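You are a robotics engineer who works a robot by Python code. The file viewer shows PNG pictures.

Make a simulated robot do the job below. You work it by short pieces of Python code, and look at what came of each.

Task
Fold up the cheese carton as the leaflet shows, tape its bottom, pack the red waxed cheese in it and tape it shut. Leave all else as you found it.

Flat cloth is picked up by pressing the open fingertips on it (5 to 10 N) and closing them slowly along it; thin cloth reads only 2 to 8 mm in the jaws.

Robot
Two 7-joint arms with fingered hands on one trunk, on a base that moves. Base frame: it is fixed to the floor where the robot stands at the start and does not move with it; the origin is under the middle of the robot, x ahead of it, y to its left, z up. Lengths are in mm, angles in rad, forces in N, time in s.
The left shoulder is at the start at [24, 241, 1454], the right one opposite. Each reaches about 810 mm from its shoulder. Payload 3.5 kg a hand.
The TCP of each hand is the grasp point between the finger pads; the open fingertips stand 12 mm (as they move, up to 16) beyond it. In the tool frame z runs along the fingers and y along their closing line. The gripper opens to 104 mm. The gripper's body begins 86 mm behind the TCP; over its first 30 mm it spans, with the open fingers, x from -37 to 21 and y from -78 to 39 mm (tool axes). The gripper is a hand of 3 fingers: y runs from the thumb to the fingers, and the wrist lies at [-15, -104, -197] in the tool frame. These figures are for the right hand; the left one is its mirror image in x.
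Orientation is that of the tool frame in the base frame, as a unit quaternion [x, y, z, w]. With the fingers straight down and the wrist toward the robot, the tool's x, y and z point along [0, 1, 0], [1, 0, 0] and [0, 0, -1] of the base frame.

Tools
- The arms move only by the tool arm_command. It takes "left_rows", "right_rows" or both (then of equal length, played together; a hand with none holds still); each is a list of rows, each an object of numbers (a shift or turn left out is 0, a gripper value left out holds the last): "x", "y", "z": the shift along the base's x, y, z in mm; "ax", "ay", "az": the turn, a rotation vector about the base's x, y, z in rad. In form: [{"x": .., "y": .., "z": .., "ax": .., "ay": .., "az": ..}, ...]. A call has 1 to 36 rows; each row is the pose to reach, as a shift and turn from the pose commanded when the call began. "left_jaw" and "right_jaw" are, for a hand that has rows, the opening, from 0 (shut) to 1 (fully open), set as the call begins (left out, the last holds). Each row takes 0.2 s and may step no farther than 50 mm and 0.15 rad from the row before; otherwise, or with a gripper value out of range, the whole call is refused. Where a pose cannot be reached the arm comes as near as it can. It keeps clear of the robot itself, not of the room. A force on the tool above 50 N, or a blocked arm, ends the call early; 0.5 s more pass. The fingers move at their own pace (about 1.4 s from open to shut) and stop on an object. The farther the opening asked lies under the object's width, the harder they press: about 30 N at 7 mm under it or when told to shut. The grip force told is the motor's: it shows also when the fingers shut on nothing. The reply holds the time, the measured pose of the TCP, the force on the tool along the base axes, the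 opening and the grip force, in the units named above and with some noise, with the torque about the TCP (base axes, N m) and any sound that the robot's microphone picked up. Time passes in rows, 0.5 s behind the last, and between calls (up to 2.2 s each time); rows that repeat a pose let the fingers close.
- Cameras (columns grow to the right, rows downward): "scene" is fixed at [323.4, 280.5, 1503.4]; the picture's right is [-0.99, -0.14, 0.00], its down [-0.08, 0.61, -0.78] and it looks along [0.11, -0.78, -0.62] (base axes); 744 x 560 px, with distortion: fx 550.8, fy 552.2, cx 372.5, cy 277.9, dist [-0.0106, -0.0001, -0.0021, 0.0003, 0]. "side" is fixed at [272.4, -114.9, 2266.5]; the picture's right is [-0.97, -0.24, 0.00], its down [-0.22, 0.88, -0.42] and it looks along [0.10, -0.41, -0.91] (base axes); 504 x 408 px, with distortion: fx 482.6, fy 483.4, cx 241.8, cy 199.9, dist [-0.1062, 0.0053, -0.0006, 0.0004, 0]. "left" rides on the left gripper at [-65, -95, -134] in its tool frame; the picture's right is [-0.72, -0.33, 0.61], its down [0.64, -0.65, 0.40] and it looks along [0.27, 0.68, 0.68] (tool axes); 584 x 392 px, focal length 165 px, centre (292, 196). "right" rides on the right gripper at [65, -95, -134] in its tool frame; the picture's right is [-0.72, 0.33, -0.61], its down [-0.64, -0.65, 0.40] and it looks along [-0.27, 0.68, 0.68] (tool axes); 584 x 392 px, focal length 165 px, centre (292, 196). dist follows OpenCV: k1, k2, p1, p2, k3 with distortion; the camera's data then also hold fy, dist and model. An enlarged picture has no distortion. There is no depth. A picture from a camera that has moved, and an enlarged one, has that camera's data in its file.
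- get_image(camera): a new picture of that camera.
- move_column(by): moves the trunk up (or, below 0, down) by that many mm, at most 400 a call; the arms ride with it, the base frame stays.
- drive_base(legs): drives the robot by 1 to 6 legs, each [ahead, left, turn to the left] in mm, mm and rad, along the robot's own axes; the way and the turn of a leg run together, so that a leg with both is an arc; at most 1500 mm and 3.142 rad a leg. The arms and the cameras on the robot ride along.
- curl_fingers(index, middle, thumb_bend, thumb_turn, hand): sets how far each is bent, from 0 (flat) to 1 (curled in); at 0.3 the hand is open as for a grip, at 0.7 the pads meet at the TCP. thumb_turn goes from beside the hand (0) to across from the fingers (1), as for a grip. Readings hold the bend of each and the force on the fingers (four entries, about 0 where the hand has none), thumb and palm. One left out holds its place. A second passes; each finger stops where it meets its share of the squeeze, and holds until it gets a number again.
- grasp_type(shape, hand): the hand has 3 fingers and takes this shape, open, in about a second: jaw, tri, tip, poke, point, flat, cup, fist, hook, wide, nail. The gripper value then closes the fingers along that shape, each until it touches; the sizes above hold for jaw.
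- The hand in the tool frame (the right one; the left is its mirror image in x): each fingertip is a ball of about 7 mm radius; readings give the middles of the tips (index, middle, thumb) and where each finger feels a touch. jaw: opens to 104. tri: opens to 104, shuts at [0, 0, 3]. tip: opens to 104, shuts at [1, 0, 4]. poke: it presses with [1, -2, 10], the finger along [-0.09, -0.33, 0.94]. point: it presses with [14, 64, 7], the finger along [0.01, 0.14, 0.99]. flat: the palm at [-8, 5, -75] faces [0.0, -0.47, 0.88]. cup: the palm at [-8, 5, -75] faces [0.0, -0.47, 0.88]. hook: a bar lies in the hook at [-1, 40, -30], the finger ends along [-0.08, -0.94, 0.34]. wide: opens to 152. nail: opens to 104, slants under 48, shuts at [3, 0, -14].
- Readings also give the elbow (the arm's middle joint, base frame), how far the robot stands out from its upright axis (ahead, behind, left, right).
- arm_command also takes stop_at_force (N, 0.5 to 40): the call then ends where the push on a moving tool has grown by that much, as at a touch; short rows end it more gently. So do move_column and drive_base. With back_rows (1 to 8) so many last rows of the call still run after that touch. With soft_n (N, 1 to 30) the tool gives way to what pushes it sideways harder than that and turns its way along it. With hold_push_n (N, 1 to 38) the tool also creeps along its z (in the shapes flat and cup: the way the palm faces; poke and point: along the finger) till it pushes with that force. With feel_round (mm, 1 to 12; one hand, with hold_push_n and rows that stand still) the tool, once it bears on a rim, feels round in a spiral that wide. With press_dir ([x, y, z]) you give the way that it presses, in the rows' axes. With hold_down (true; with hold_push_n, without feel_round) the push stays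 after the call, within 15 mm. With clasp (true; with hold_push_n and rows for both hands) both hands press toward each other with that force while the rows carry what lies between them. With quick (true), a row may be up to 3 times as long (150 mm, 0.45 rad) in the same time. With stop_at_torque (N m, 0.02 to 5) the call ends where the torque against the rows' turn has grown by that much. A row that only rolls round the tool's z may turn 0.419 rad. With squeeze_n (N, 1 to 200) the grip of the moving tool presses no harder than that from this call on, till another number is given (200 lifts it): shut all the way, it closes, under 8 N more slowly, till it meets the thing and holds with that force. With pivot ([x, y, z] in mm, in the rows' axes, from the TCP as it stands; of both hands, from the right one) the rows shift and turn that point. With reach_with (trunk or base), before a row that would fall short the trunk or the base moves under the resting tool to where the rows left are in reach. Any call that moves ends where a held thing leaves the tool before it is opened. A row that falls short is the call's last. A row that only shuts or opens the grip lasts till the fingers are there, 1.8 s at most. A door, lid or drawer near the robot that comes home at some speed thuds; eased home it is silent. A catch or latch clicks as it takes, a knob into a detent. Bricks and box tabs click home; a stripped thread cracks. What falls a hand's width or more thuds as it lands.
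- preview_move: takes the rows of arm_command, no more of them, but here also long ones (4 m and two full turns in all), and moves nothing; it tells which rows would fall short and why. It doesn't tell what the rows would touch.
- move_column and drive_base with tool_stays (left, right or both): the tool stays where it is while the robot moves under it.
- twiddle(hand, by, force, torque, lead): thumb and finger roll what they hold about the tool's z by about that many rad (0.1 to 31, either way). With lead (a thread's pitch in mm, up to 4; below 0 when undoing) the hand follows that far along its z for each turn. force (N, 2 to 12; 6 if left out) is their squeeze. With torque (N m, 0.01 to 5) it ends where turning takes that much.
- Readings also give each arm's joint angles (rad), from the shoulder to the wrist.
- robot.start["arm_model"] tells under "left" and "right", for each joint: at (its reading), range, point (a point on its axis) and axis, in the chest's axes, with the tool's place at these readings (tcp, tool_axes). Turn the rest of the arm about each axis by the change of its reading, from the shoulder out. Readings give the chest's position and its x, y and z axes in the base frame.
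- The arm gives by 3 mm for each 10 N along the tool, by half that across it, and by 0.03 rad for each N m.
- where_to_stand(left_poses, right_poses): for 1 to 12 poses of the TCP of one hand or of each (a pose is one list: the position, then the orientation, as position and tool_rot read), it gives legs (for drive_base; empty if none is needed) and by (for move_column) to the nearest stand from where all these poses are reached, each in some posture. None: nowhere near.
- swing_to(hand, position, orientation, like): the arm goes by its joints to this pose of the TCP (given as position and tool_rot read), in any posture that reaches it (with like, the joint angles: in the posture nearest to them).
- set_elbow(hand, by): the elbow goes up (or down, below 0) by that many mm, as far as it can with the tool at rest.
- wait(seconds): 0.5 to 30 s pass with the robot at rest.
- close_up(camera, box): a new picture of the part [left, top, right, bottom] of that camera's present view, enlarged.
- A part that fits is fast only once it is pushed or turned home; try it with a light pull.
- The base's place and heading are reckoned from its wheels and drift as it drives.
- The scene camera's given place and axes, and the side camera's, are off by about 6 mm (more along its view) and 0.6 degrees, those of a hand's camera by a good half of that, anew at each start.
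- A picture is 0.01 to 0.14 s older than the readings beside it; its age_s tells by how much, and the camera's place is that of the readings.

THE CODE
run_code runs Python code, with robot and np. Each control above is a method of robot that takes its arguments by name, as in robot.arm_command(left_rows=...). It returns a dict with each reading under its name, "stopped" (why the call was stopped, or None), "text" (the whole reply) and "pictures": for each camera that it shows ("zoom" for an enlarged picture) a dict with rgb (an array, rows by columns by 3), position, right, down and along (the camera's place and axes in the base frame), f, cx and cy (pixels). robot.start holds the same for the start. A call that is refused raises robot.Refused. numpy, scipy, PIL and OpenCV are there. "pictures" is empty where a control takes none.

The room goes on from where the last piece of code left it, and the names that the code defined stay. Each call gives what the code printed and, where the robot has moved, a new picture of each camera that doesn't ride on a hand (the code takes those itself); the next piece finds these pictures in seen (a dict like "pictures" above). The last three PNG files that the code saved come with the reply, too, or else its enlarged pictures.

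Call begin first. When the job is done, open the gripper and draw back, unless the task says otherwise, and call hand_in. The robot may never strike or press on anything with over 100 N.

Request:
begin()

```text
The code runs in /workdir/runs/start0.
clock: 0.0
left_position: [282.9, -20.3, 977.7]
left_tool_rot: [0.708, 0.707, 0.0, 0.0]
left_force: [-0.7, 0.0, -0.9]
left_moment: [-0.01, 0.0, -0.01]
left_gripper_width: 103.7
left_gripper_force: 0.0
left_shape: jaw
left_bend: [0.3, 0.3, 0.3, 0.97]
left_finger forces: [0.0, 0.0, 0.1, 0.0, 0.1, 0.0]
left_fingertips: [[-6.0, 58.3, 2.8], [10.9, 58.6, 3.7], [-0.4, -58.8, 1.9]]
left_joint angles: [-0.005, 0.061, -1.025, 1.82, -0.531, -1.414, 1.019]
left_elbow: [34.5, 232.1, 1152.6]
right_position: [297.9, -397.8, 995.1]
right_tool_rot: [0.706, 0.708, 0.0, 0.0]
right_force: [0.9, -0.8, -0.8]
right_moment: [0.01, 0.01, 0.0]
right_gripper_width: 103.4
right_gripper_force: 0.1
right_shape: jaw
right_bend: [0.3, 0.3, 0.3, 0.97]
right_finger forces: [0.0, 0.0, 0.1, 0.0, 0.0, 0.0]
right_fingertips: [[6.6, 58.8, 3.3], [-10.9, 59.2, 3.8], [-0.5, -58.8, 2.5]]
right_joint angles: [-0.599, 0.759, 0.148, 2.026, 0.531, -0.771, 0.298]
right_elbow: [-75.5, -449.7, 1264.0]
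trunk travel left (down, up): [-549.0, 205.0]
robot x, y, heading: [2.9, 1.1, 0.0]
stands out: [373.0, 240.0, 308.0, 522.0]
chest position: [5.9, 0.7, 1454.2]
chest axes: [[0.9999, 0.0, -0.0121], [0.0, 1.0, 0.0], [0.0121, 0.0, 0.9999]]
at 0 s; pictures: scene, side
```

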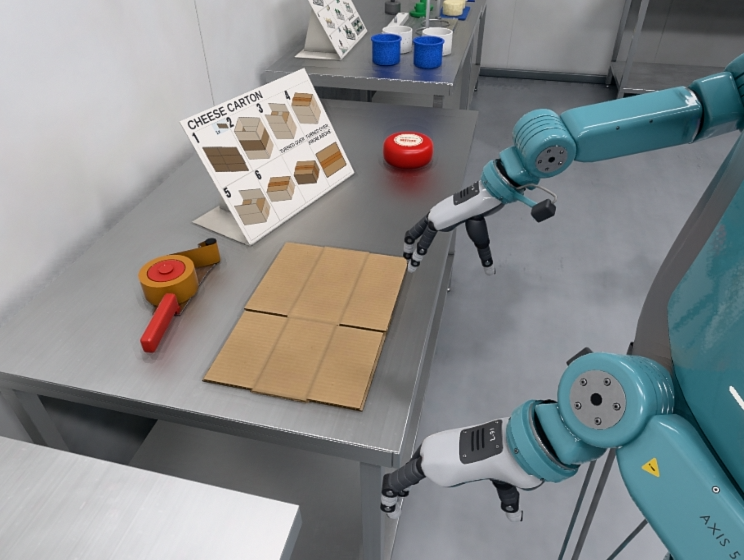

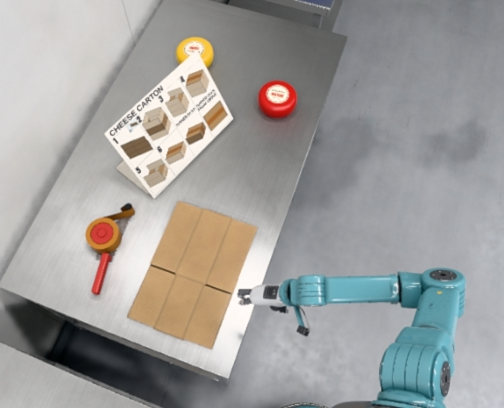

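```python
from PIL import Image
import cv2, json
def save(p,name):
    Image.fromarray(p['rgb']).save(name)
r=robot.close_up(camera='scene',box=[170,55,370,255]); save(r['pictures']['zoom'],'a.png'); print(r['text'])
r=robot.close_up(camera='scene',box=[120,220,240,360]); save(r['pictures']['zoom'],'b.png')
r=robot.close_up(camera='scene',box=[190,225,430,425]); save(r['pictures']['zoom'],'c.png')
print(robot.start.keys())
print(robot.start['arm_model'])
print({k:(v if k!='rgb' else v.shape) for k,v in r['pictures']['zoom'].items()})
```

```text
2.83 times; it has an f, cx and cy of its own
dict_keys(['stopped', 'text', 'clock', 'left_position', 'left_tool_rot', 'left_force', 'left_moment', 'left_gripper_width', 'left_gripper_force', 'left_shape', 'left_bend', 'left_finger forces', 'left_fingertips', 'left_joint angles', 'left_elbow', 'right_position', 'right_tool_rot', 'right_force', 'right_moment', 'right_gripper_width', 'right_gripper_force', 'right_shape', 'right_bend', 'right_finger forces', 'right_fingertips', 'right_joint angles', 'right_elbow', 'trunk travel left (down, up)', 'robot x, y, heading', 'stands out', 'chest position', 'chest axes', 'pictures', 'arm_model'])
{'left': {'at': [-0.00454, 0.06126, -1.02451, 1.81985, -0.5311, -1.41441, 1.0198], 'range': [[-1.15192, 2.96706], [-0.40143, 2.56563], [-2.56563, 2.56563], [0.03491, 2.51327], [-2.86234, 2.86234], [-2.00713, 2.00713], [-3.00197, 3.00197]], 'point': [[20.0, 173.5, 0.0], [20.0, 240.5, 0.0], [19.6, 246.1, -90.3], [33.6, 234.5, -302.6], [82.1, 155.2, -313.6], [177.6, -4.1, -277.0], [211.2, -4.1, -320.6]], 'axis': [[0.0, -1.0, 0.0], [1.0, 0.0, -0.0045], [0.0044, -0.0613, 0.9981], [-0.8545, -0.5186, -0.028], [-0.5044, 0.8416, -0.193], [-0.6742, -0.5235, -0.521], [-0.6115, 0.0, 0.7913]], 'slides': [False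, False, False, False, False, False, False], 'tcp': [284.4, -19.3, -473.0], 'tool_axes': [[0.0, 1.0, -0.0001], [0.9999, 0.0, 0.0122], [0.0122, -0.0001, -0.9999]]}, 'right': {'at': [-0.5983, 0.75957, 0.14905, 2.02615, 0.52971, -0.77091, 0.29897], 'range': [[-1.15192, 2.96706], [-0.40143, 2.56563], [-2.56563, 2.56563], [0.03491, 2.51327], [-2.86234, 2.86234], [-2.00713, 2.00713], [-3.00197, 3.00197]], 'point': [[20.0, -173.5, 0.0], [20.0, -240.5, 0.0], [-17.0, -302.8, -54.2], [-78.0, -451.3, -194.3], [8.5, -452.1, -230.0], [191.2, -413.0, -260.5], [224.8, -413.0, -304.0]], 'axis': [[0.0, -1.0, 0.0], [-0.8263, 0.0, 0.5632], [-0.4084, -0.6886, -0.5992], [0.2608, -0.7171, 0.6464], [0.9652, 0.2061, -0.1607], [0.2341, -0.9552, 0.1809], [0.6113, 0.0, -0.7914]], 'slides': [False, False, False, False, False, False, False], 'tcp': [298.0, -398.0, -456.5], 'tool_axes': [[-0.001, 1.0, -0.0008], [0.9999, 0.001, 0.012], [0.012, -0.0008, -0.9999]]}}
{'position': array([ 323.4,  280.5, 1503.4]), 'right': array([-0.9906, -0.1366,  0.    ]), 'down': array([-0.0847,  0.6144, -0.7844]), 'along': array([ 0.1071, -0.7771, -0.6202]), 'f': 1552.9, 'cx': 548.9, 'cy': 148.6, 'age_s': 0.036, 'rgb': (564, 744, 3)}
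at 0 s; pictures: a.png, b.png, c.png
```

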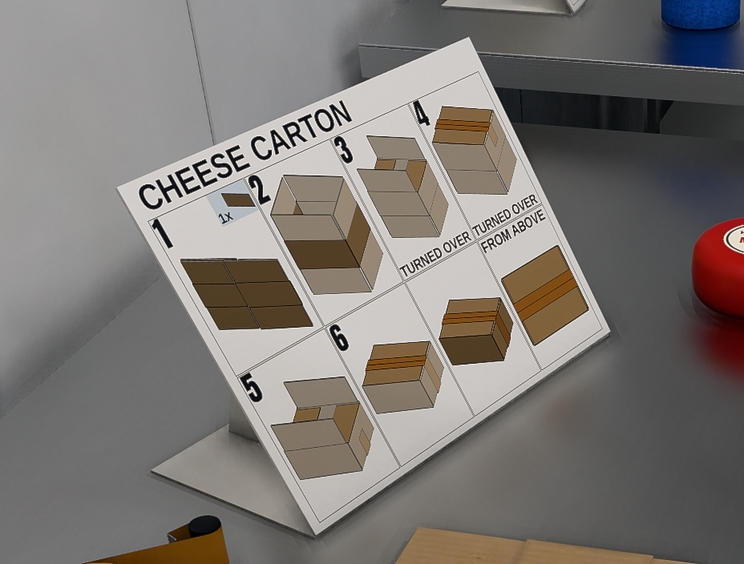

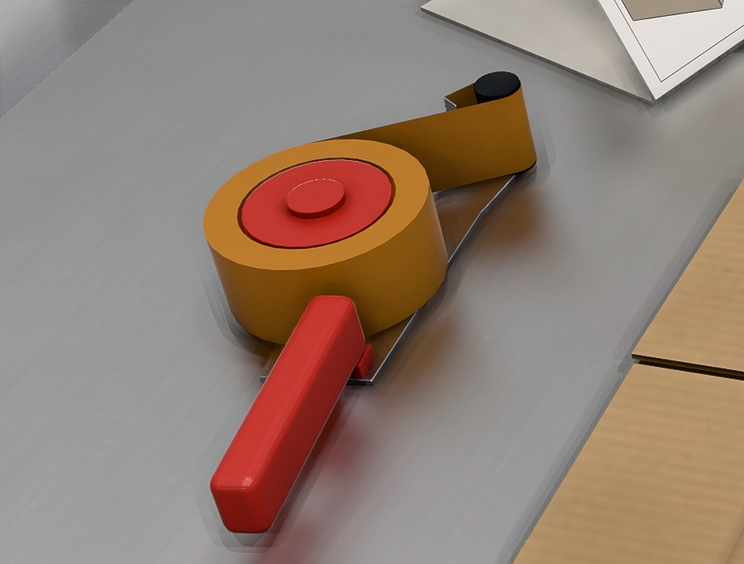

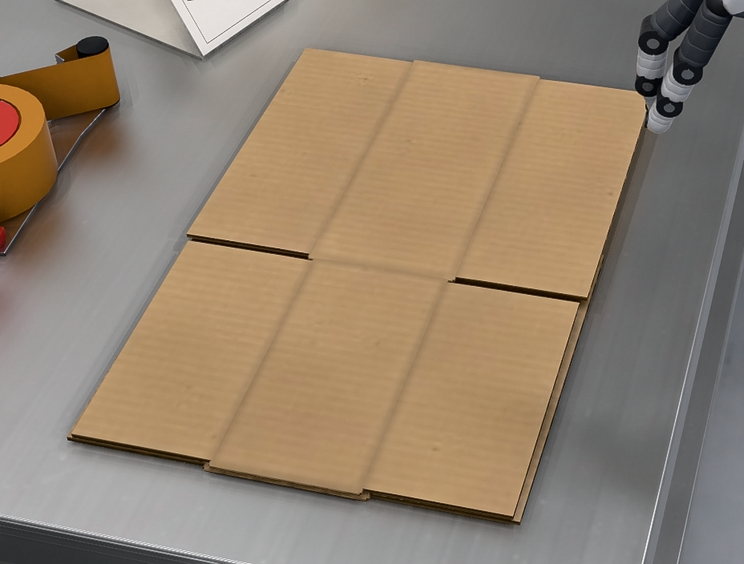

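```python
r=robot.close_up(camera='scene',box=[180,100,290,185]); save(r['pictures']['zoom'],'a.png')
r=robot.close_up(camera='scene',box=[255,75,360,190]); save(r['pictures']['zoom'],'b.png')
r=robot.close_up(camera='scene',box=[215,150,335,245]); save(r['pictures']['zoom'],'c.png')
```

```text
at 0 s; pictures: a.png, b.png, c.png
```

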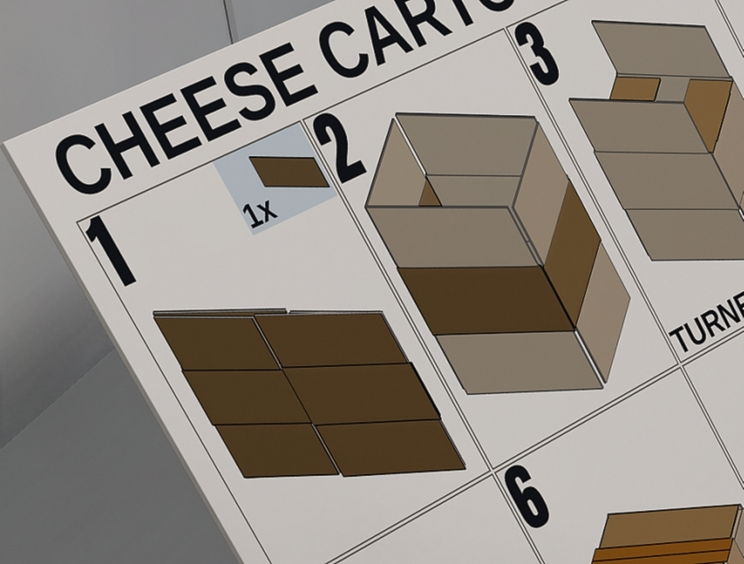

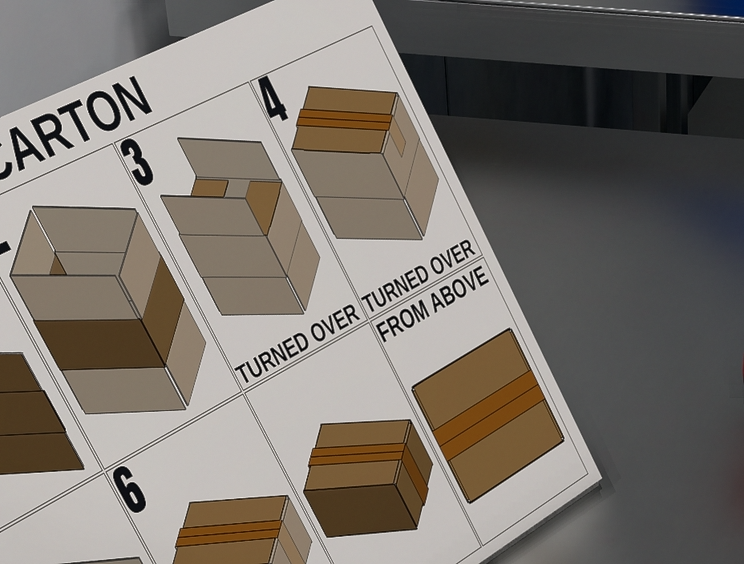

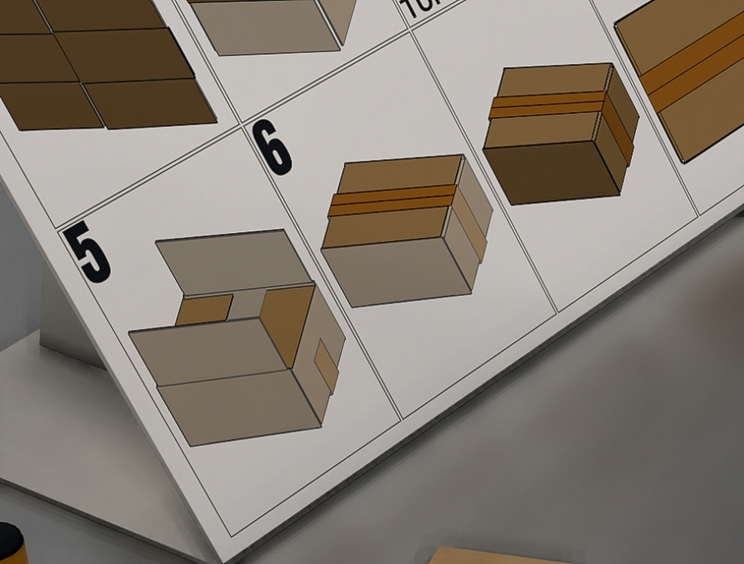

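```python
r=robot.close_up(camera='side',box=[95,45,245,205]); save(r['pictures']['zoom'],'a.png')
r=robot.close_up(camera='side',box=[60,195,160,305]); save(r['pictures']['zoom'],'b.png'); Zg=r['pictures']['zoom']
r=robot.close_up(camera='side',box=[110,190,280,360]); save(r['pictures']['zoom'],'c.png'); Zc=r['pictures']['zoom']
```

```text
at 0 s; pictures: a.png, b.png, c.png
```

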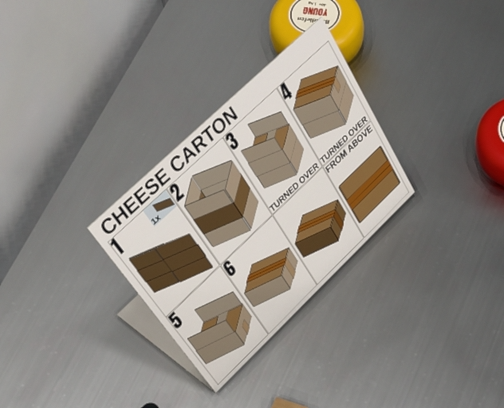

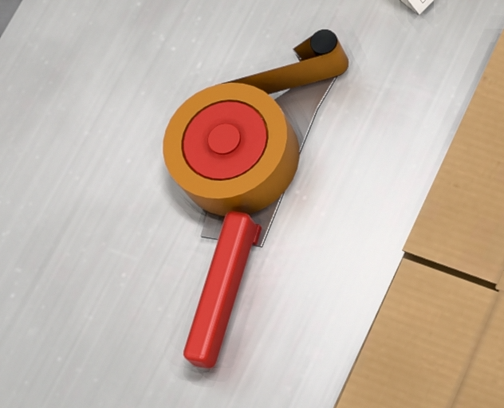

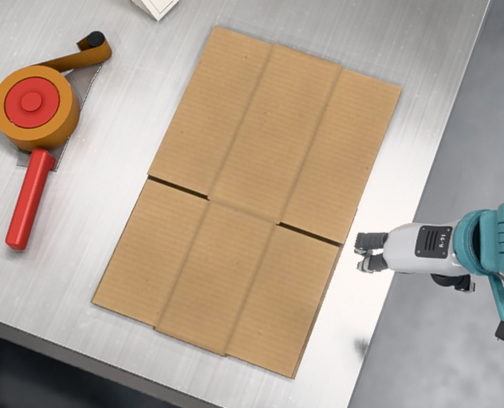

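```python
np.set_printoptions(precision=1,suppress=True,linewidth=160)
from scipy.spatial.transform import Rotation as Rot
def ray(p,u,v):
    if 'dist' in p and p['dist'] is not None and np.any(p['dist']):
        K=np.array([[p['f'],0,p['cx']],[0,p.get('fy',p['f']),p['cy']],[0,0,1]],float)
        x,y=cv2.undistortPoints(np.array([[[u,v]]],float),K,np.array(p['dist'],float))[0,0]
    else:
        x=(u-p['cx'])/p['f']; y=(v-p['cy'])/p.get('fy',p['f'])
    d=x*np.array(p['right'])+y*np.array(p['down'])+np.array(p['along'])
    return np.array(p['position'],float),d/np.linalg.norm(d)
def onz(p,u,v,z):
    o,d=ray(p,u,v); return o+d*(z-o[2])/d[2]
def onplane(p,u,v,p0,n):
    o,d=ray(p,u,v); n=np.array(n,float); return o+d*((np.array(p0)-o)@n)/(d@n)
def tri(*obs):
    A=np.zeros((3,3));b=np.zeros(3);R=[]
    for p,u,v in obs:
        o,d=ray(p,u,v);M=np.eye(3)-np.outer(d,d);A+=M;b+=M@o;R.append((o,M))
    X=np.linalg.solve(A,b)
    return X,[round(float(np.linalg.norm(M@(X-o))),1) for o,M in R]
def proj(p,X):
    X=np.array(X,float)-p['position']
    c=np.array([X@p['right'],X@p['down'],X@p['along']])
    x,y=c[0]/c[2],c[1]/c[2]
    if 'dist' in p and p['dist'] is not None:
        k1,k2,p1,p2,k3=p['dist'];r2=x*x+y*y;s=1+k1*r2+k2*r2*r2+k3*r2**3
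        x,y=x*s+2*p1*x*y+p2*(r2+2*x*x),y*s+p1*(r2+2*y*y)+2*p2*x*y
    return np.array([p['cx']+p['f']*x,p['cy']+p.get('fy',p['f'])*y])
S=robot.start['pictures']['scene'];D=robot.start['pictures']['side']
print({k:v for k,v in S.items() if k!='rgb'})
Sc=robot.close_up(camera='scene',box=[190,225,430,425])['pictures']['zoom']
Sg=robot.close_up(camera='scene',box=[120,220,240,360])['pictures']['zoom']
for n,a,b in [('c far right',(305,48),(215,26)),('near left',(521,523),(294,378)),('far left',(67,438),(91,302)),('slot far',(188,237),(148,177)),('slot far in',(312,258),(209,199)),('slot near in',(452,280),(278,224)),('slot near',(586,299),(343,244)),('mid far left',(205,468),(154,329)),('mid near left',(366,498),(226,356)),('mid far right',(414,61),(273,43)),('mid near right',(540,76),(343,66))]:
    print(n,*tri((Sc,*a),(Zc,*b)))
for n,a,b in [('roller top',(497,85),(323,41)),('hub',(316,196),(224,137)),('handle end',(238,487),(200,358)),('handle top',(335,298),(239,214)),('plate corner',(373,382),(263,246)),('plate corner2',(261,379),(202,237)),('blade',(445,97),(294,49))]:
    print(n,*tri((Sg,*a),(Zg,*b)))
print('table corner',tri((S,399,455),(D,228,379)))
print('table corner far',tri((S,477,111),(D,347,36)))
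print('cheese',tri((S,408,139),(D,278,94)))
print('leaflet',tri((S,249,245),(D,153,198)),tri((S,355,172),(D,234,120)),tri((S,181,121),(D,104,134)),tri((S,304,68),(D,196,52)))
```

```text
{'position': array([ 323.4,  280.5, 1503.4]), 'right': array([-1. , -0.1,  0. ]), 'down': array([-0.1,  0.6, -0.8]), 'along': array([ 0.1, -0.8, -0.6]), 'f': 550.8, 'cx': 372.5, 'cy': 277.9, 'fy': 552.2, 'dist': array([-0., -0., -0.,  0.,  0.]), 'model': 'radial', 'age_s': 0.036}
c far right [ 651.  -719.6  787.6] [9.2, 9.2]
near left [ 411.1 -280.9  778.1] [5.9, 5.9]
far left [ 693.  -307.8  777.9] [7.6, 7.6]
slot far [ 671.8 -482.6  789.8] [8.2, 8.2]
slot far in [ 582.6 -473.8  789.1] [7.4, 7.4]
slot near in [ 483.7 -463.1  791. ] [7.4, 7.4]
slot near [ 393.5 -458.5  789.4] [7.1, 7.1]
mid far left [ 602.4 -295.   779.5] [7.2, 7.2]
mid near left [ 502.6 -285.5  779.8] [6.6, 6.6]
mid far right [ 561.9 -714.8  786.7] [7.6, 7.6]
mid near right [ 457.2 -703.1  790.2] [8.8, 8.8]
roller top [ 795.3 -645.1  827.5] [8.2, 8.2]
hub [ 847.5 -536.1  830. ] [8.1, 8.1]
handle end [ 801.7 -349.1  817.4] [8.3, 8.3]
handle top [ 814.2 -476.   817.4] [7.8, 7.8]
plate corner [ 798.7 -463.5  776.3] [8.2, 8.2]
plate corner2 [ 853.8 -458.2  776.3] [8.0, 8.0]
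blade [ 818.5 -631.4  826.9] [8.6, 8.6]
table corner (array([ 343.8, -208.9,  774.4]), [6.4, 6.4])
table corner far (array([  204.6, -1610.2,   769.9]), [13.1, 13.1])
cheese (array([  413.3, -1196.8,   838.2]), [11.6, 11.6])
leaflet (array([ 740.4, -715. ,  774.3]), [7.6, 7.6]) (array([  550., -1084.,   783.]), [10.5, 10.5]) (array([ 871.2, -775.3, 1038.8]), [7.5, 7.5]) (array([  690.9, -1147.3,  1039.5]), [9.6, 9.6])
at 0 s; pictures: 011_zoom.png, 012_zoom.png
```

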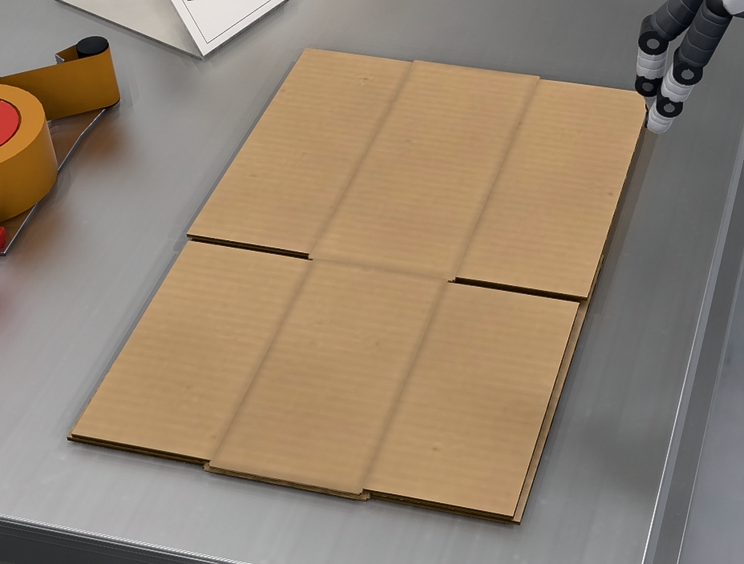

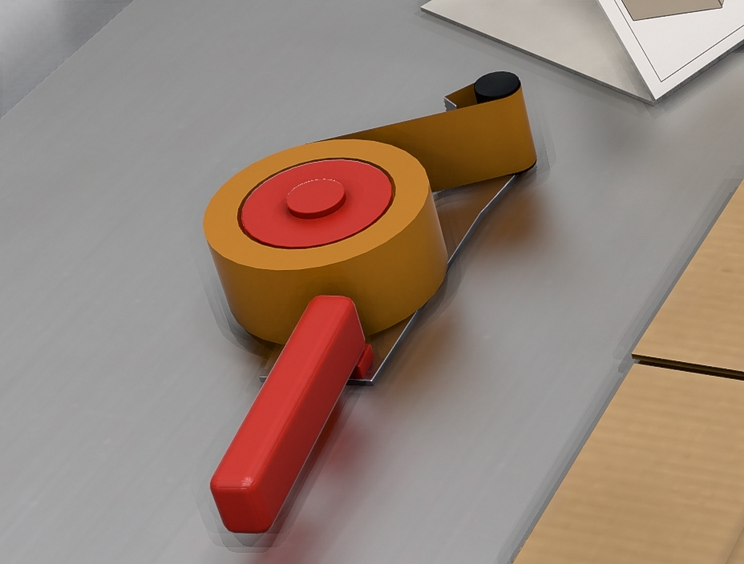

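```python
np.set_printoptions(precision=3,suppress=True,linewidth=160)
r=robot.get_image(camera='left'); save(r['pictures']['left'],'a.png')
r=robot.get_image(camera='right'); save(r['pictures']['right'],'b.png')
r=robot.close_up(camera='scene',box=[365,115,450,180]); save(r['pictures']['zoom'],'c.png'); Zch=r['pictures']['zoom']
print(onz(S,300,505,777),onz(S,0,437,777),onz(S,0,372,777))
q=[0.707,0.707,0,0]
print(robot.where_to_stand(right_poses=[[805,-420,810]+q])['text'])
print(robot.where_to_stand(right_poses=[[510,-710,790]+q],left_poses=[[550,-290,790]+q])['text'])
print(robot.where_to_stand(right_poses=[[413,-1196,810]+q])['text'])
print([m for m in dir(robot) if not m.startswith('_')])
```

```text
[ 479.584 -108.069  777.   ] [ 971.707 -151.607  777.   ] [1060.688 -275.292  777.   ]
legs: [[150.0, -75.0, 0.0]]
by: -400.0
legs: [[75.0, -150.0, 0.0]]
by: -400.0
legs: [[75.0, -525.0, 0.0]]
by: -400.0
['Refused', 'start']
at 0 s; pictures: scene, side, a.png, b.png, c.png
```

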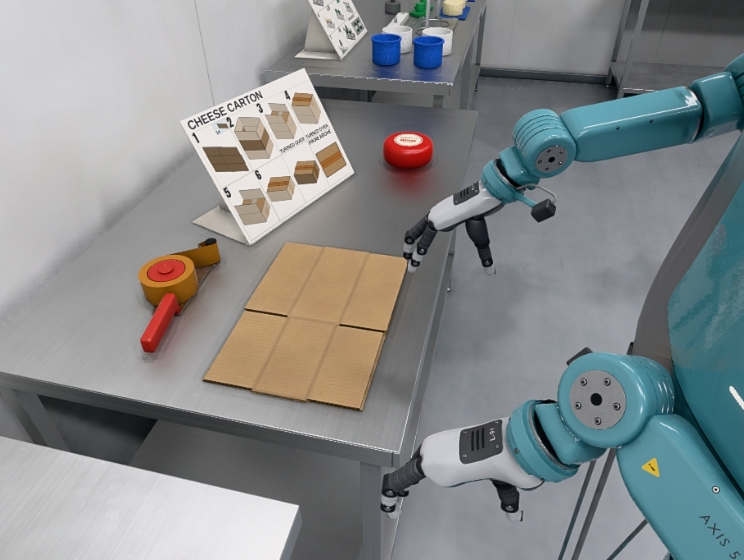

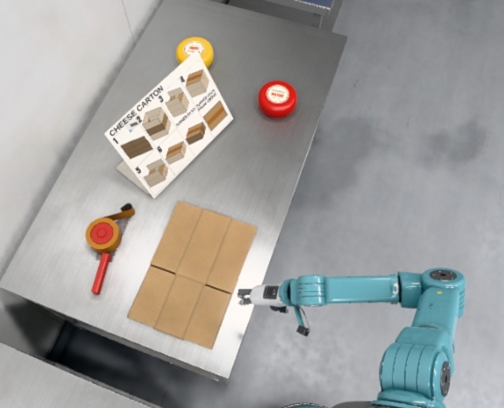

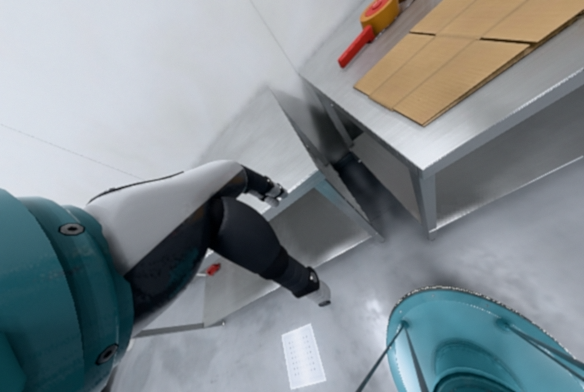

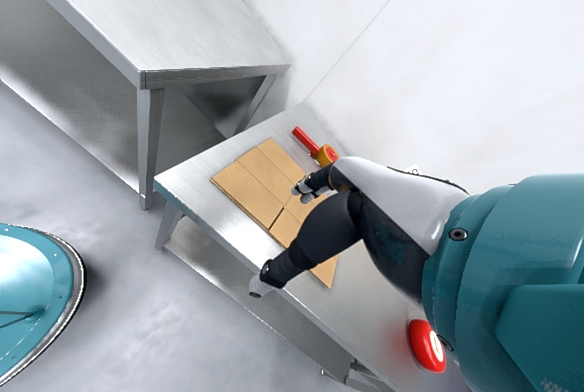

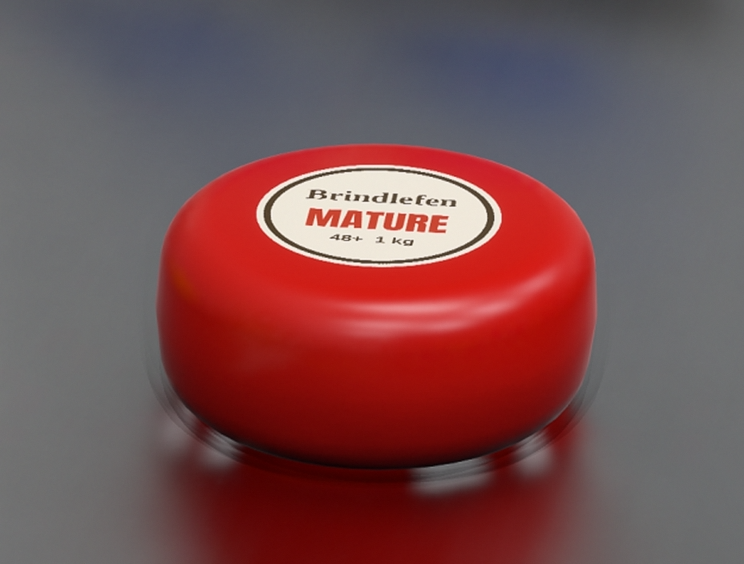

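```python
r=robot.drive_base(legs=[[0,0,-0.099],[0,-440,0],[70,0,0]]); print(r['text'])
r=robot.get_image(camera='left'); save(r['pictures']['left'],'a.png')
r=robot.get_image(camera='right'); save(r['pictures']['right'],'b.png')
```

```text
clock: 4.2
left_position: [304.8, -488.6, 978.2]
left_tool_rot: [0.74, 0.673, -0.001, -0.001]
left_force: [0.4, 0.1, -0.6]
left_moment: [0.01, 0.03, -0.02]
left_gripper_width: 103.7
left_gripper_force: 0.0
left_shape: jaw
left_bend: [0.3, 0.3, 0.3, 0.97]
left_finger forces: [0.0, 0.0, 0.0, 0.1, 0.1, 0.0]
left_fingertips: [[-6.0, 58.3, 2.8], [10.9, 58.6, 3.7], [-0.4, -58.8, 1.9]]
left_joint angles: [-0.005, 0.061, -1.025, 1.82, -0.531, -1.414, 1.019]
left_elbow: [76.7, -212.3, 1151.6]
right_position: [283.6, -866.9, 995.4]
right_tool_rot: [0.739, 0.674, -0.002, 0.0]
right_force: [0.3, -0.2, 0.4]
right_moment: [0.01, 0.05, 0.04]
right_gripper_width: 103.4
right_gripper_force: 0.1
right_shape: jaw
right_bend: [0.3, 0.3, 0.3, 0.97]
right_finger forces: [0.0, 0.0, 0.0, 0.0, 0.0, 0.1]
right_fingertips: [[6.6, 58.8, 3.3], [-10.9, 59.2, 3.8], [-0.5, -58.8, 2.5]]
right_joint angles: [-0.599, 0.759, 0.148, 2.026, 0.529, -0.771, 0.298]
right_elbow: [-93.7, -885.4, 1263.2]
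trunk travel left (down, up): [-549.0, 205.0]
robot x, y, heading: [23.3, -442.5, -0.096]
stands out: [374.0, 240.0, 308.0, 522.0]
chest position: [30.0, -444.3, 1454.1]
chest axes: [[0.9955, -0.0934, -0.0132], [0.0934, 0.9956, -0.0002], [0.0132, -0.001, 0.9999]]
at 4 s; pictures: scene, side, a.png, b.png
```

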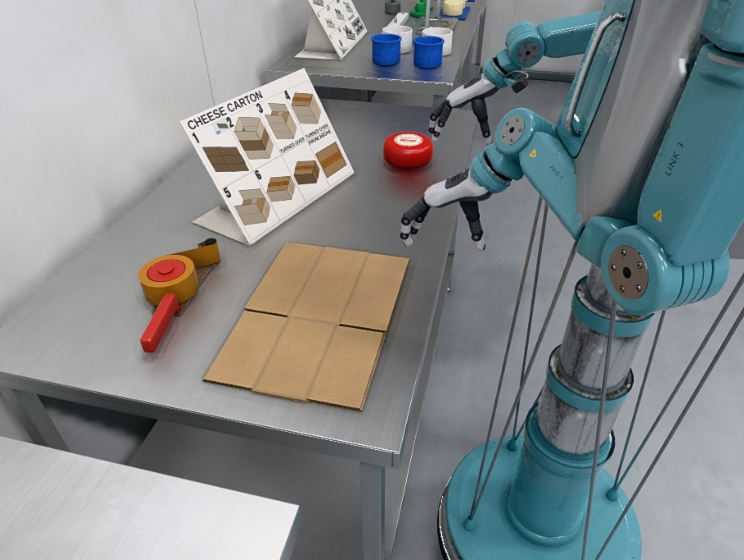

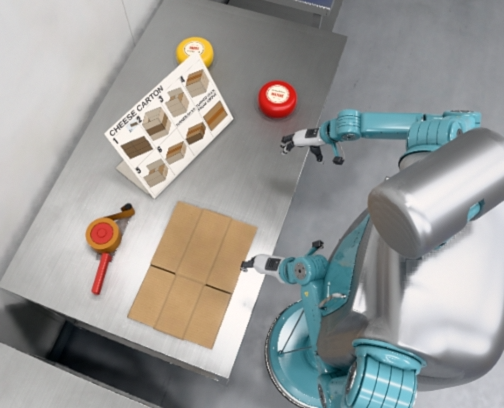

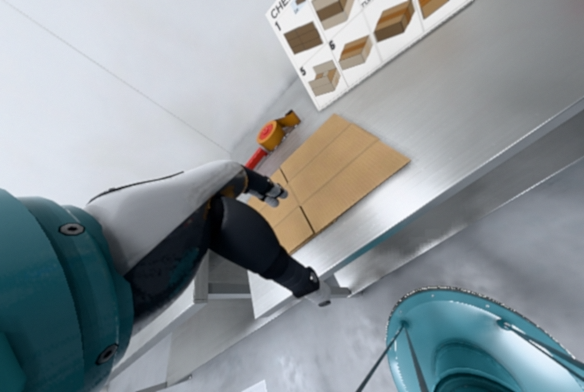

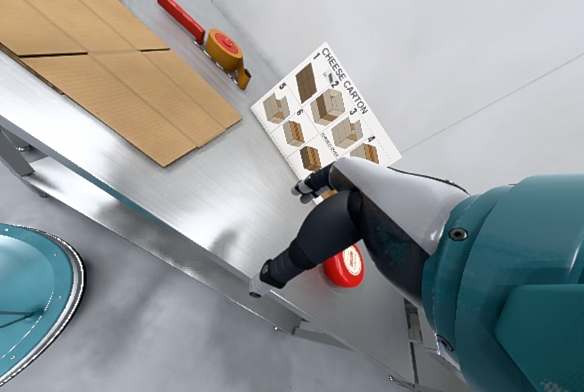

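```python
from scipy.optimize import least_squares
AM=robot.start['arm_model']
PSI=-0.096; OT=np.array([344.,-209.,0.]); RT=Rot.from_euler('z',PSI)
def t2b(p): return RT.apply(np.array(p,float))+OT
def b2t(p): return RT.inv().apply(np.array(p,float)-OT)
ST={}
def upd(r):
    for k,v in r.items():
        if k not in('pictures',): ST[k]=v
    return r
upd(robot.wait(seconds=0.5))
def meas(h): return b2t(ST[h+'_position']), RT.inv()*Rot.from_quat(ST[h+'_tool_rot'])
CMD={}
def sync(h=None):
    for k in ([h] if h else ['left','right']): CMD[k]=meas(k)
sync()
def fk_chest(h,q):
    m=AM[h]; R=np.eye(3); t=np.zeros(3); pts=[]
    for i in range(7):
        p=np.array(m['point'][i]); a=np.array(m['axis'][i]); a=a/np.linalg.norm(a)
        pts.append(R@p+t)
        th=q[i]-m['at'][i]; K=np.array([[0,-a[2],a[1]],[a[2],0,-a[0]],[-a[1],a[0],0]])
        Ri=np.eye(3)+np.sin(th)*K+(1-np.cos(th))*K@K
        t=R@(p-Ri@p)+t; R=R@Ri
    return R@np.array(m['tcp'])+t, R@np.array(m['tool_axes']).T, np.array(pts)
def chest(dz=0,dx=0,dy=0):
    return b2t(ST['chest position'])+[dx,dy,dz], RT.inv().as_matrix()@np.array(ST['chest axes']).T
def fk(h,q,ch=None):
    c,Rc=ch if ch is not None else chest()
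    p,R,pts=fk_chest(h,q); return Rc@p+c, Rc@R, pts@Rc.T+c
for h in('left','right'):
    p,R,pts=fk(h,ST[h+'_joint angles']); print(p,meas(h)[0],(Rot.from_matrix(R).inv()*meas(h)[1]).magnitude()); print(pts, b2t(ST[h+'_elbow']))
def ori(z,y):
    z=np.array(z,float);z/=np.linalg.norm(z);y=np.array(y,float);y-=z*(y@z);y/=np.linalg.norm(y)
    return Rot.from_matrix(np.column_stack([np.cross(y,z),y,z]))
DOWN=ori([0,0,-1],[1,0,0])
def rx(d): return Rot.from_euler('x',d,degrees=True)
def ry(d): return Rot.from_euler('y',d,degrees=True)
def rz(d): return Rot.from_euler('z',d,degrees=True)
def ik(h,p,R,q0=None,ch=None,w=0.3,marg=0.03):
    rg=np.array(AM[h]['range']); lo=rg[:,0]+marg; hi=rg[:,1]-marg
    q0=np.clip(np.array(ST[h+'_joint angles'] if q0 is None else q0,float),lo+1e-3,hi-1e-3)
    Rm=R.as_matrix(); ch=ch if ch is not None else chest()
    def f(q):
        pp,RR,_=fk(h,q,ch); E=RR@Rm.T
        return np.r_[pp-p,200*Rot.from_matrix(E).as_rotvec(),w*(q-q0)]
    s=least_squares(f,q0,bounds=(lo,hi),max_nfev=60)
    return s.x, np.linalg.norm(s.fun[:6])
def iks(h,p,R,n=12,ch=None,seed=0):
    rg=np.array(AM[h]['range']); g=np.random.default_rng(seed); out=[]
    for i in range(n):
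        q0=None if i==0 else rg[:,0]+(rg[:,1]-rg[:,0])*g.uniform(.15,.85,7)
        q,e=ik(h,np.array(p,float),R,q0,ch)
        if e<2: out.append((q,fk(h,q,ch)[2][3],np.minimum(q-rg[:,0],rg[:,1]-q).min()))
    return out
print(chest())
Sb=robot.close_up(camera='scene',box=[330,380,650,560])['pictures']['zoom']; save(Sb,'a.png')
```

```text
[ -11.713 -282.485  978.258] [ -12.726 -282.018  978.5  ] 0.0005993852040269711
[[-270.405  -89.965 1454.437]
 [-270.57   -22.967 1454.43 ]
 [-272.14   -17.399 1364.143]
 [-260.843  -29.045 1151.69 ]
 [-212.329 -108.252 1140.114]
 [-116.051 -267.342 1175.576]
 [ -83.002 -267.319 1131.557]] [-261.394  -31.4   1151.3  ]
[   2.645 -660.171  994.022] [   2.442 -660.708  995.6  ] 0.00229788608811286
[[-269.551 -436.954 1454.471]
 [-269.386 -503.952 1454.478]
 [-306.959 -566.308 1400.742]
 [-369.476 -714.858 1261.376]
 [-283.474 -715.399 1224.484]
 [-101.311 -675.789 1191.491]
 [ -68.332 -675.62  1147.52 ]] [-370.85 -715.24 1263.2 ]
(array([-289.977, -263.508, 1454.7  ]), array([[ 1.   , -0.002,  0.012],
       [ 0.002,  1.   ,  0.   ],
       [-0.012, -0.   ,  1.   ]]))
at 5 s; pictures: scene, side, a.png
```

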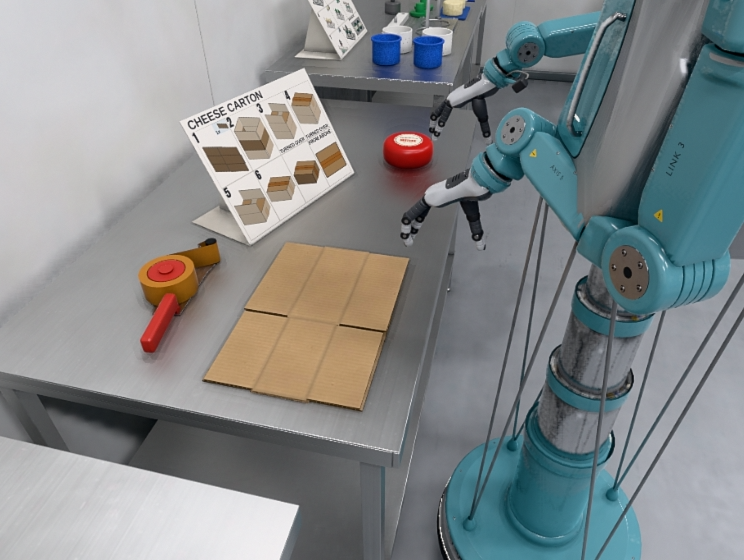

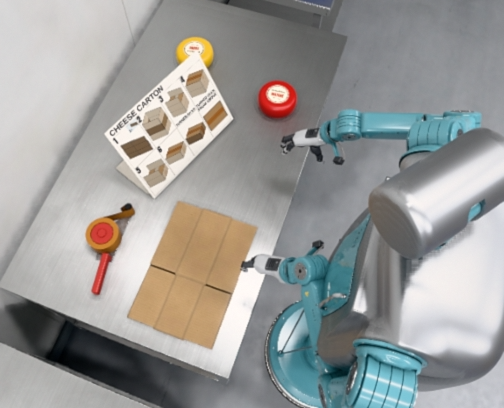

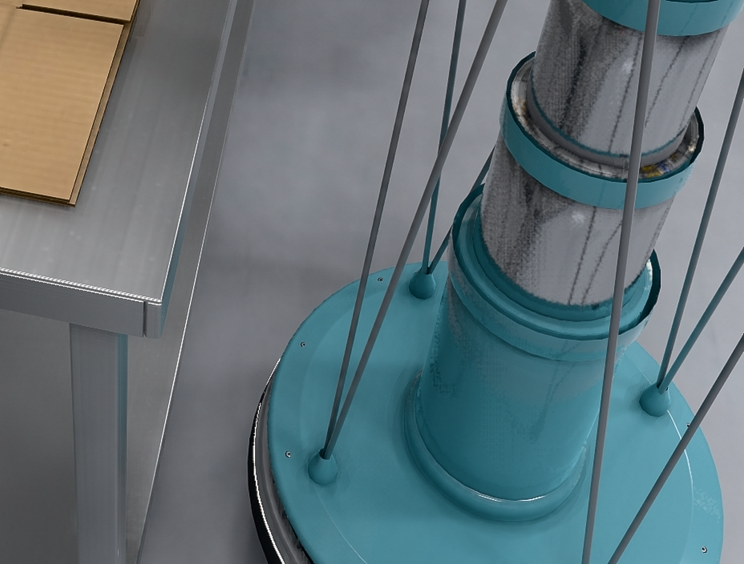

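```python
from scipy.spatial.transform import Slerp
np.set_printoptions(precision=1,suppress=True,linewidth=170)
def fT(h): return RT.inv().apply(ST[h+'_force'])
def mT(h): return RT.inv().apply(ST[h+'_moment'])
def tips(h):
    p,R=meas(h); return R.apply(np.array(ST[h+'_fingertips']))+p
def rep(hs=('left','right'),r=None):
    for h in hs:
        p,R=meas(h); e=(R*CMD[h][1].inv()).as_rotvec()
        print(h[0].upper(),'p',p,'err',p-CMD[h][0],'rot',np.degrees(e),'F',fT(h),'M',np.round(mT(h),2).tolist(),'w',ST[h+'_gripper_width'],'g',ST[h+'_gripper_force'],'ff',ST[h+'_finger forces'])
KNOWN=None
def extra(r):
    out=[]
    for l in r['text'].split('\n'):
        k=l.split(':')[0]
        if k in robot.start or l.startswith('at ') or not l.strip(): continue
        out.append(l)
    return out
def after(r,verbose=True):
    upd(r); x=extra(r)
    if x and verbose: print('  !!',' | '.join(x))
    return r
def interp(a,b,n):
    sl=Slerp([0,1],Rot.concatenate([a[1],b[1]]))
    return [(a[0]+(b[0]-a[0])*k/n, sl(k/n)) for k in range(1,n+1)]
def nsteps(a,b,step,astep):
    return max(1,int(np.ceil(np.linalg.norm(b[0]-a[0])/step-1e-6)),int(np.ceil((b[1]*a[1].inv()).magnitude()/astep-1e-6)))
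def norm_wp(w,prev):
    if w is None: return prev
    if isinstance(w,tuple) and len(w)==2:
        return (prev[0] if w[0] is None else np.array(w[0],float), prev[1] if w[1] is None else w[1])
    return (np.array(w,float),prev[1])
def dense(L=None,R=None,step=25,astep=0.1):
    W={h:w for h,w in(('left',L),('right',R)) if w is not None}
    n=max(len(w) for w in W.values()); cur={h:CMD[h] for h in W}; out={h:[] for h in W}
    for i in range(n):
        nx={h:norm_wp(W[h][i] if i<len(W[h]) else None,cur[h]) for h in W}
        m=max(nsteps(cur[h],nx[h],step,astep) for h in W)
        for h in W: out[h]+=interp(cur[h],nx[h],m); cur[h]=nx[h]
    return out
def mkrows(h,poses):
    p0,R0=CMD[h]; rows=[]
    for p,R in poses:
        d=RT.apply(p-p0); a=RT.apply((R*R0.inv()).as_rotvec())
        rows.append(dict(x=float(d[0]),y=float(d[1]),z=float(d[2]),ax=float(a[0]),ay=float(a[1]),az=float(a[2])))
    return rows
def go(L=None,R=None,step=25,astep=0.1,lj=None,rj=None,quiet=False,**kw):
    P=dense(L,R,step,astep); n=len(next(iter(P.values()))); i=0
    while i<n:
        j=min(n,i+36)
        while j>i+1 and any((P[h][k][1]*CMD[h][1].inv()).magnitude()>2.8 for h in P for k in range(i,j)): j-=1
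        a={h+'_rows':mkrows(h,P[h][i:j]) for h in P}
        if i==0:
            if lj is not None: a['left_jaw']=float(lj)
            if rj is not None: a['right_jaw']=float(rj)
        r=after(robot.arm_command(**a,**kw))
        if r['stopped'] or 'hold_push_n' in kw or 'soft_n' in kw:
            for h in P: sync(h)
            if r['stopped']: print('  STOPPED',r['stopped']); break
        else:
            for h in P:
                CMD[h]=P[h][j-1]
                if np.linalg.norm(meas(h)[0]-CMD[h][0])>12: print('  FAR',h,meas(h)[0]-CMD[h][0])
        i=j
    if not quiet: rep(list(P))
    return r
def g1(h,W,jaw=None,**kw):
    return go(L=W,lj=jaw,**kw) if h=='left' else go(R=W,rj=jaw,**kw)
def rel(h,d,R=None): return (CMD[h][0]+np.array(d,float), CMD[h][1] if R is None else R*CMD[h][1])
def pv(L=None,R=None,step=45,astep=0.14):
    P=dense(L,R,step,astep); n=len(next(iter(P.values()))); idx=np.unique(np.linspace(0,n-1,min(n,36)).round().astype(int))
    t=robot.preview_move(**{h+'_rows':mkrows(h,[P[h][k] for k in idx]) for h in P})['text']; print('PV',len(idx),t); return t
def swing(h,p,R,like=None):
    kw={} if like is None else {'like':[float(x) for x in like]}
    r=after(robot.swing_to(hand=h,position=t2b(p).tolist(),orientation=(RT*R).as_quat().tolist(),**kw)); sync(h); rep([h]); return r
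def column(by,**kw):
    r=after(robot.move_column(by=by,**kw)); sync(); print('chest',chest()[0]); return r
def drive(legs,**kw):
    r=after(robot.drive_base(legs=legs,**kw)); sync(); print('chest',chest()[0],ST['robot x, y, heading']); return r
def shape(h,s): return after(robot.grasp_type(shape=s,hand=h))
def wait(s=0.5): return after(robot.wait(seconds=s))
def joints(h): 
    q=np.array(ST[h+'_joint angles']); rg=np.array(AM[h]['range']); print(h,np.round(q,2).tolist(),'margin',np.round(np.minimum(q-rg[:,0],rg[:,1]-q),2).tolist(),'elbow',b2t(ST[h+'_elbow']))
go(L=[([60,-100,1150],DOWN)],R=[([60,-480,1150],DOWN)],step=40)
drive([[35,0,0]])
column(-200); rep(); joints('left'); joints('right'); print(ST['stands out'])
```

```text
!! left joints allow a turn about the tool's z of: [4.363, -0.349] | right joints allow a turn about the tool's z of: [0.698, -4.363]
L p [  61.   -98.3 1150.8] err [1.  1.7 0.8] rot [-0.2  0.2 -0. ] F [0.1 0.  0. ] M [0.01, 0.03, -0.01] w 103.8 g 0.2 ff [0.0, 0.0, 0.1, 0.0, 0.0, 0.0]
R p [  58.3 -479.1 1149.1] err [-1.7  0.9 -0.9] rot [-0.2 -0.   0.1] F [-0.2 -0.5  0.5] M [-0.03, -0.02, 0.01] w 103.4 g 0.0 ff [0.0, 0.0, 0.1, 0.0, 0.0, 0.0]
chest [-257.7 -264.3 1454.4] [62.0, -447.5, -0.094]
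chest [-227.3 -263.4 1254. ]
L p [ 97.9 -98.9 951.7] err [0. 0. 0.] rot [0. 0. 0.] F [ 0.2 -0.1  0. ] M [-0.03, -0.0, -0.03] w 103.8 g 0.1 ff [0.0, 0.0, 0.0, 0.0, 0.0, 0.1]
R p [  96.  -480.1  936.4] err [0. 0. 0.] rot [0. 0. 0.] F [-0.3  0.9 -0.2] M [0.01, 0.0, -0.02] w 103.4 g 0.0 ff [0.0, 0.0, 0.1, 0.1, 0.0, 0.0]
left [0.1, 0.19, -0.39, 2.51, -0.09, -1.86, 0.4] margin [1.26, 0.59, 2.18, 0.0, 2.78, 0.15, 2.6] elbow [-177.2   24.2  953.6]
right [0.06, 0.47, -0.27, 2.51, 0.19, -1.75, 0.54] margin [1.21, 0.87, 2.3, 0.0, 2.67, 0.25, 2.47] elbow [-186.2 -634.2  980.2]
[434.0, 240.0, 352.0, 437.0]
at 11 s; pictures: scene, side
```

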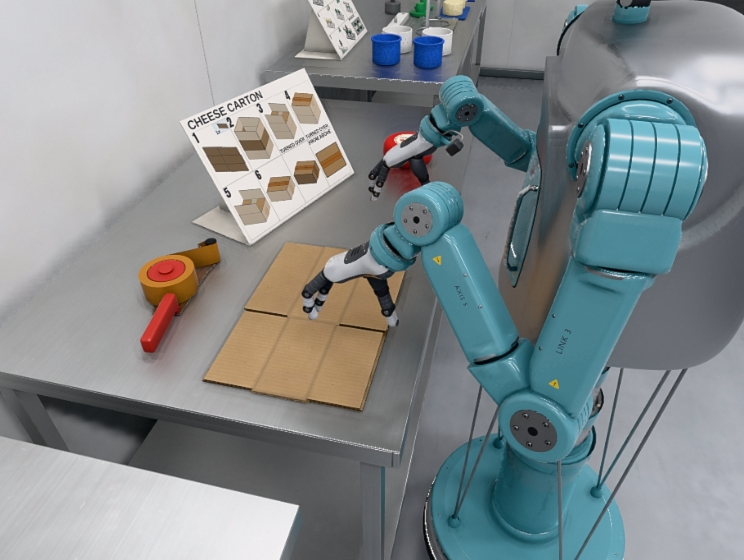

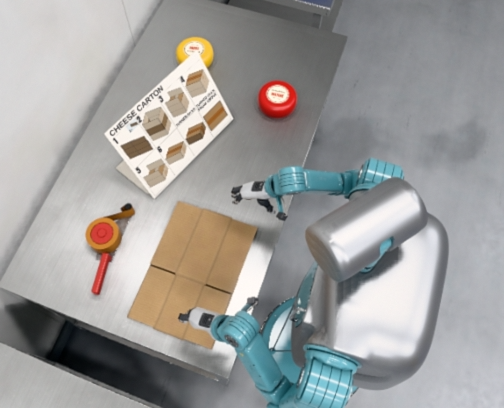

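```python
for k in ['left joints allow a turn about the tool\'s z of','right joints allow a turn about the tool\'s z of']: robot.start[k]=None
print(np.round(chest()[1],3).tolist())
from PIL import ImageDraw
def zoom(cam,box): return robot.close_up(camera=cam,box=[float(b) for b in box])['pictures']['zoom']
def zoomat(cam,P,Xb,half):
    u,v=proj(P,Xb); H,W=P['rgb'].shape[:2]; hw=half*W/H
    u=np.clip(u,hw,W-hw); v=np.clip(v,half,H-half)
    return zoom(cam,[u-hw,v-half,u+hw,v+half])
shape('left','poke'); shape('right','poke')
CAL=[]
T30=ry(-25)*DOWN
poses=[([120,-60,860],[120,-520,860]),([380,-80,880],[360,-420,880]),([330,-120,1100],[300,-430,1100])]
for a,b in poses:
    go(L=[(a,T30)],R=[(b,T30)],step=35); wait(0.5)
    for h in('left','right'):
        X=t2b(tips(h)[0]); 
        CAL.append((X,zoomat('scene',S,X,45),zoomat('side',D,X,34),[t2b(x) for x in tips(h)]))
def mosaic(ims,cols):
    h=max(i.height for i in ims);w=max(i.width for i in ims);rows=(len(ims)+cols-1)//cols
    M=Image.new('RGB',(w*cols,h*rows))
    for k,i in enumerate(ims): M.paste(i,((k%cols)*w,(k//cols)*h))
    return M
def crop(p,c,s=100,k=1.5,marks=()):
    u,v=int(round(c[0])),int(round(c[1])); im=Image.fromarray(p['rgb']).crop((u-s,v-s,u+s,v+s)).resize((int(2*s*k),int(2*s*k)),Image.BICUBIC); d=ImageDraw.Draw(im)
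    for m,rad in marks:
        x,y=(m[0]-u+s+.5)*k,(m[1]-v+s+.5)*k; d.ellipse([x-rad*k,y-rad*k,x+rad*k,y+rad*k],outline=(0,255,0))
    return im
for j,n in((1,'a.png'),(2,'b.png')):
    mosaic([crop(c[j],proj(c[j],c[0]),marks=[(proj(c[j],c[0]),7*c[j]['f']/np.linalg.norm(c[0]-c[j]['position']))]) for c in CAL],3).save(n)
print(ST['left_fingertips'],ST['right_fingertips'])
```

```text
[[0.996, -0.002, 0.092], [0.002, 1.0, 0.0], [-0.092, -0.0, 0.996]]
L p [120.  -62.1 858.8] err [ 0.  -2.1 -1.2] rot [0.  0.3 0. ] F [-0.2 -0.4  0.4] M [-0.02, 0.01, 0.01] w 0.0 g 0.1 ff [0.0, 0.1, 0.0, 0.0, 0.0, 0.1]
R p [ 120.4 -519.4  859.7] err [ 0.4  0.6 -0.3] rot [-0.   0.7 -0.1] F [-0.   0.2 -0.3] M [-0.01, 0.05, 0.03] w 0.0 g 0.1 ff [0.1, 0.0, 0.1, 0.0, 0.0, 0.0]
  !! left_mean force: [0.0, 0.29, -0.1] | right_mean force: [-0.05, 0.03, 0.43]
L p [378.6 -80.5 879. ] err [-1.4 -0.5 -1. ] rot [-0.   0.5  0.2] F [0.2 0.1 0.3] M [0.01, -0.04, -0.01] w 0.0 g 0.1 ff [0.0, 0.0, 0.0, 0.0, 0.1, 0.1]
R p [ 360.6 -421.2  878.3] err [ 0.6 -1.2 -1.7] rot [ 0.1  0.5 -0.1] F [-0.1 -0.6 -0.4] M [0.01, 0.0, 0.02] w 0.0 g 0.1 ff [0.0, 0.0, 0.0, 0.0, 0.1, 0.1]
  !! left_mean force: [0.26, 0.13, 0.19] | right_mean force: [0.14, 0.09, 0.08]
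L p [ 330.3 -120.8 1099.5] err [ 0.3 -0.8 -0.5] rot [0.  0.2 0.2] F [-0.7  0.3  0.2] M [-0.01, 0.03, -0.02] w 0.0 g 0.1 ff [0.1, 0.1, 0.0, 0.1, 0.0, 0.0]
R p [ 299.2 -426.9 1100.6] err [-0.8  3.1  0.6] rot [ 0.2  0.2 -0.1] F [-0.4  0.5 -1. ] M [-0.02, -0.01, 0.01] w 0.0 g 0.0 ff [0.0, 0.1, 0.1, 0.0, 0.0, 0.0]
  !! left_mean force: [-0.12, 0.22, 0.36] | right_mean force: [-0.32, 0.02, 0.09]
[[-1.9, -1.3, 3.2], [9.0, -4.5, -46.5], [-5.7, -3.4, -41.4]] [[2.1, 1.4, 3.0], [-8.7, -4.2, -46.8], [5.6, -3.0, -41.3]]
at 21 s; pictures: scene, side, a.png, b.png
```

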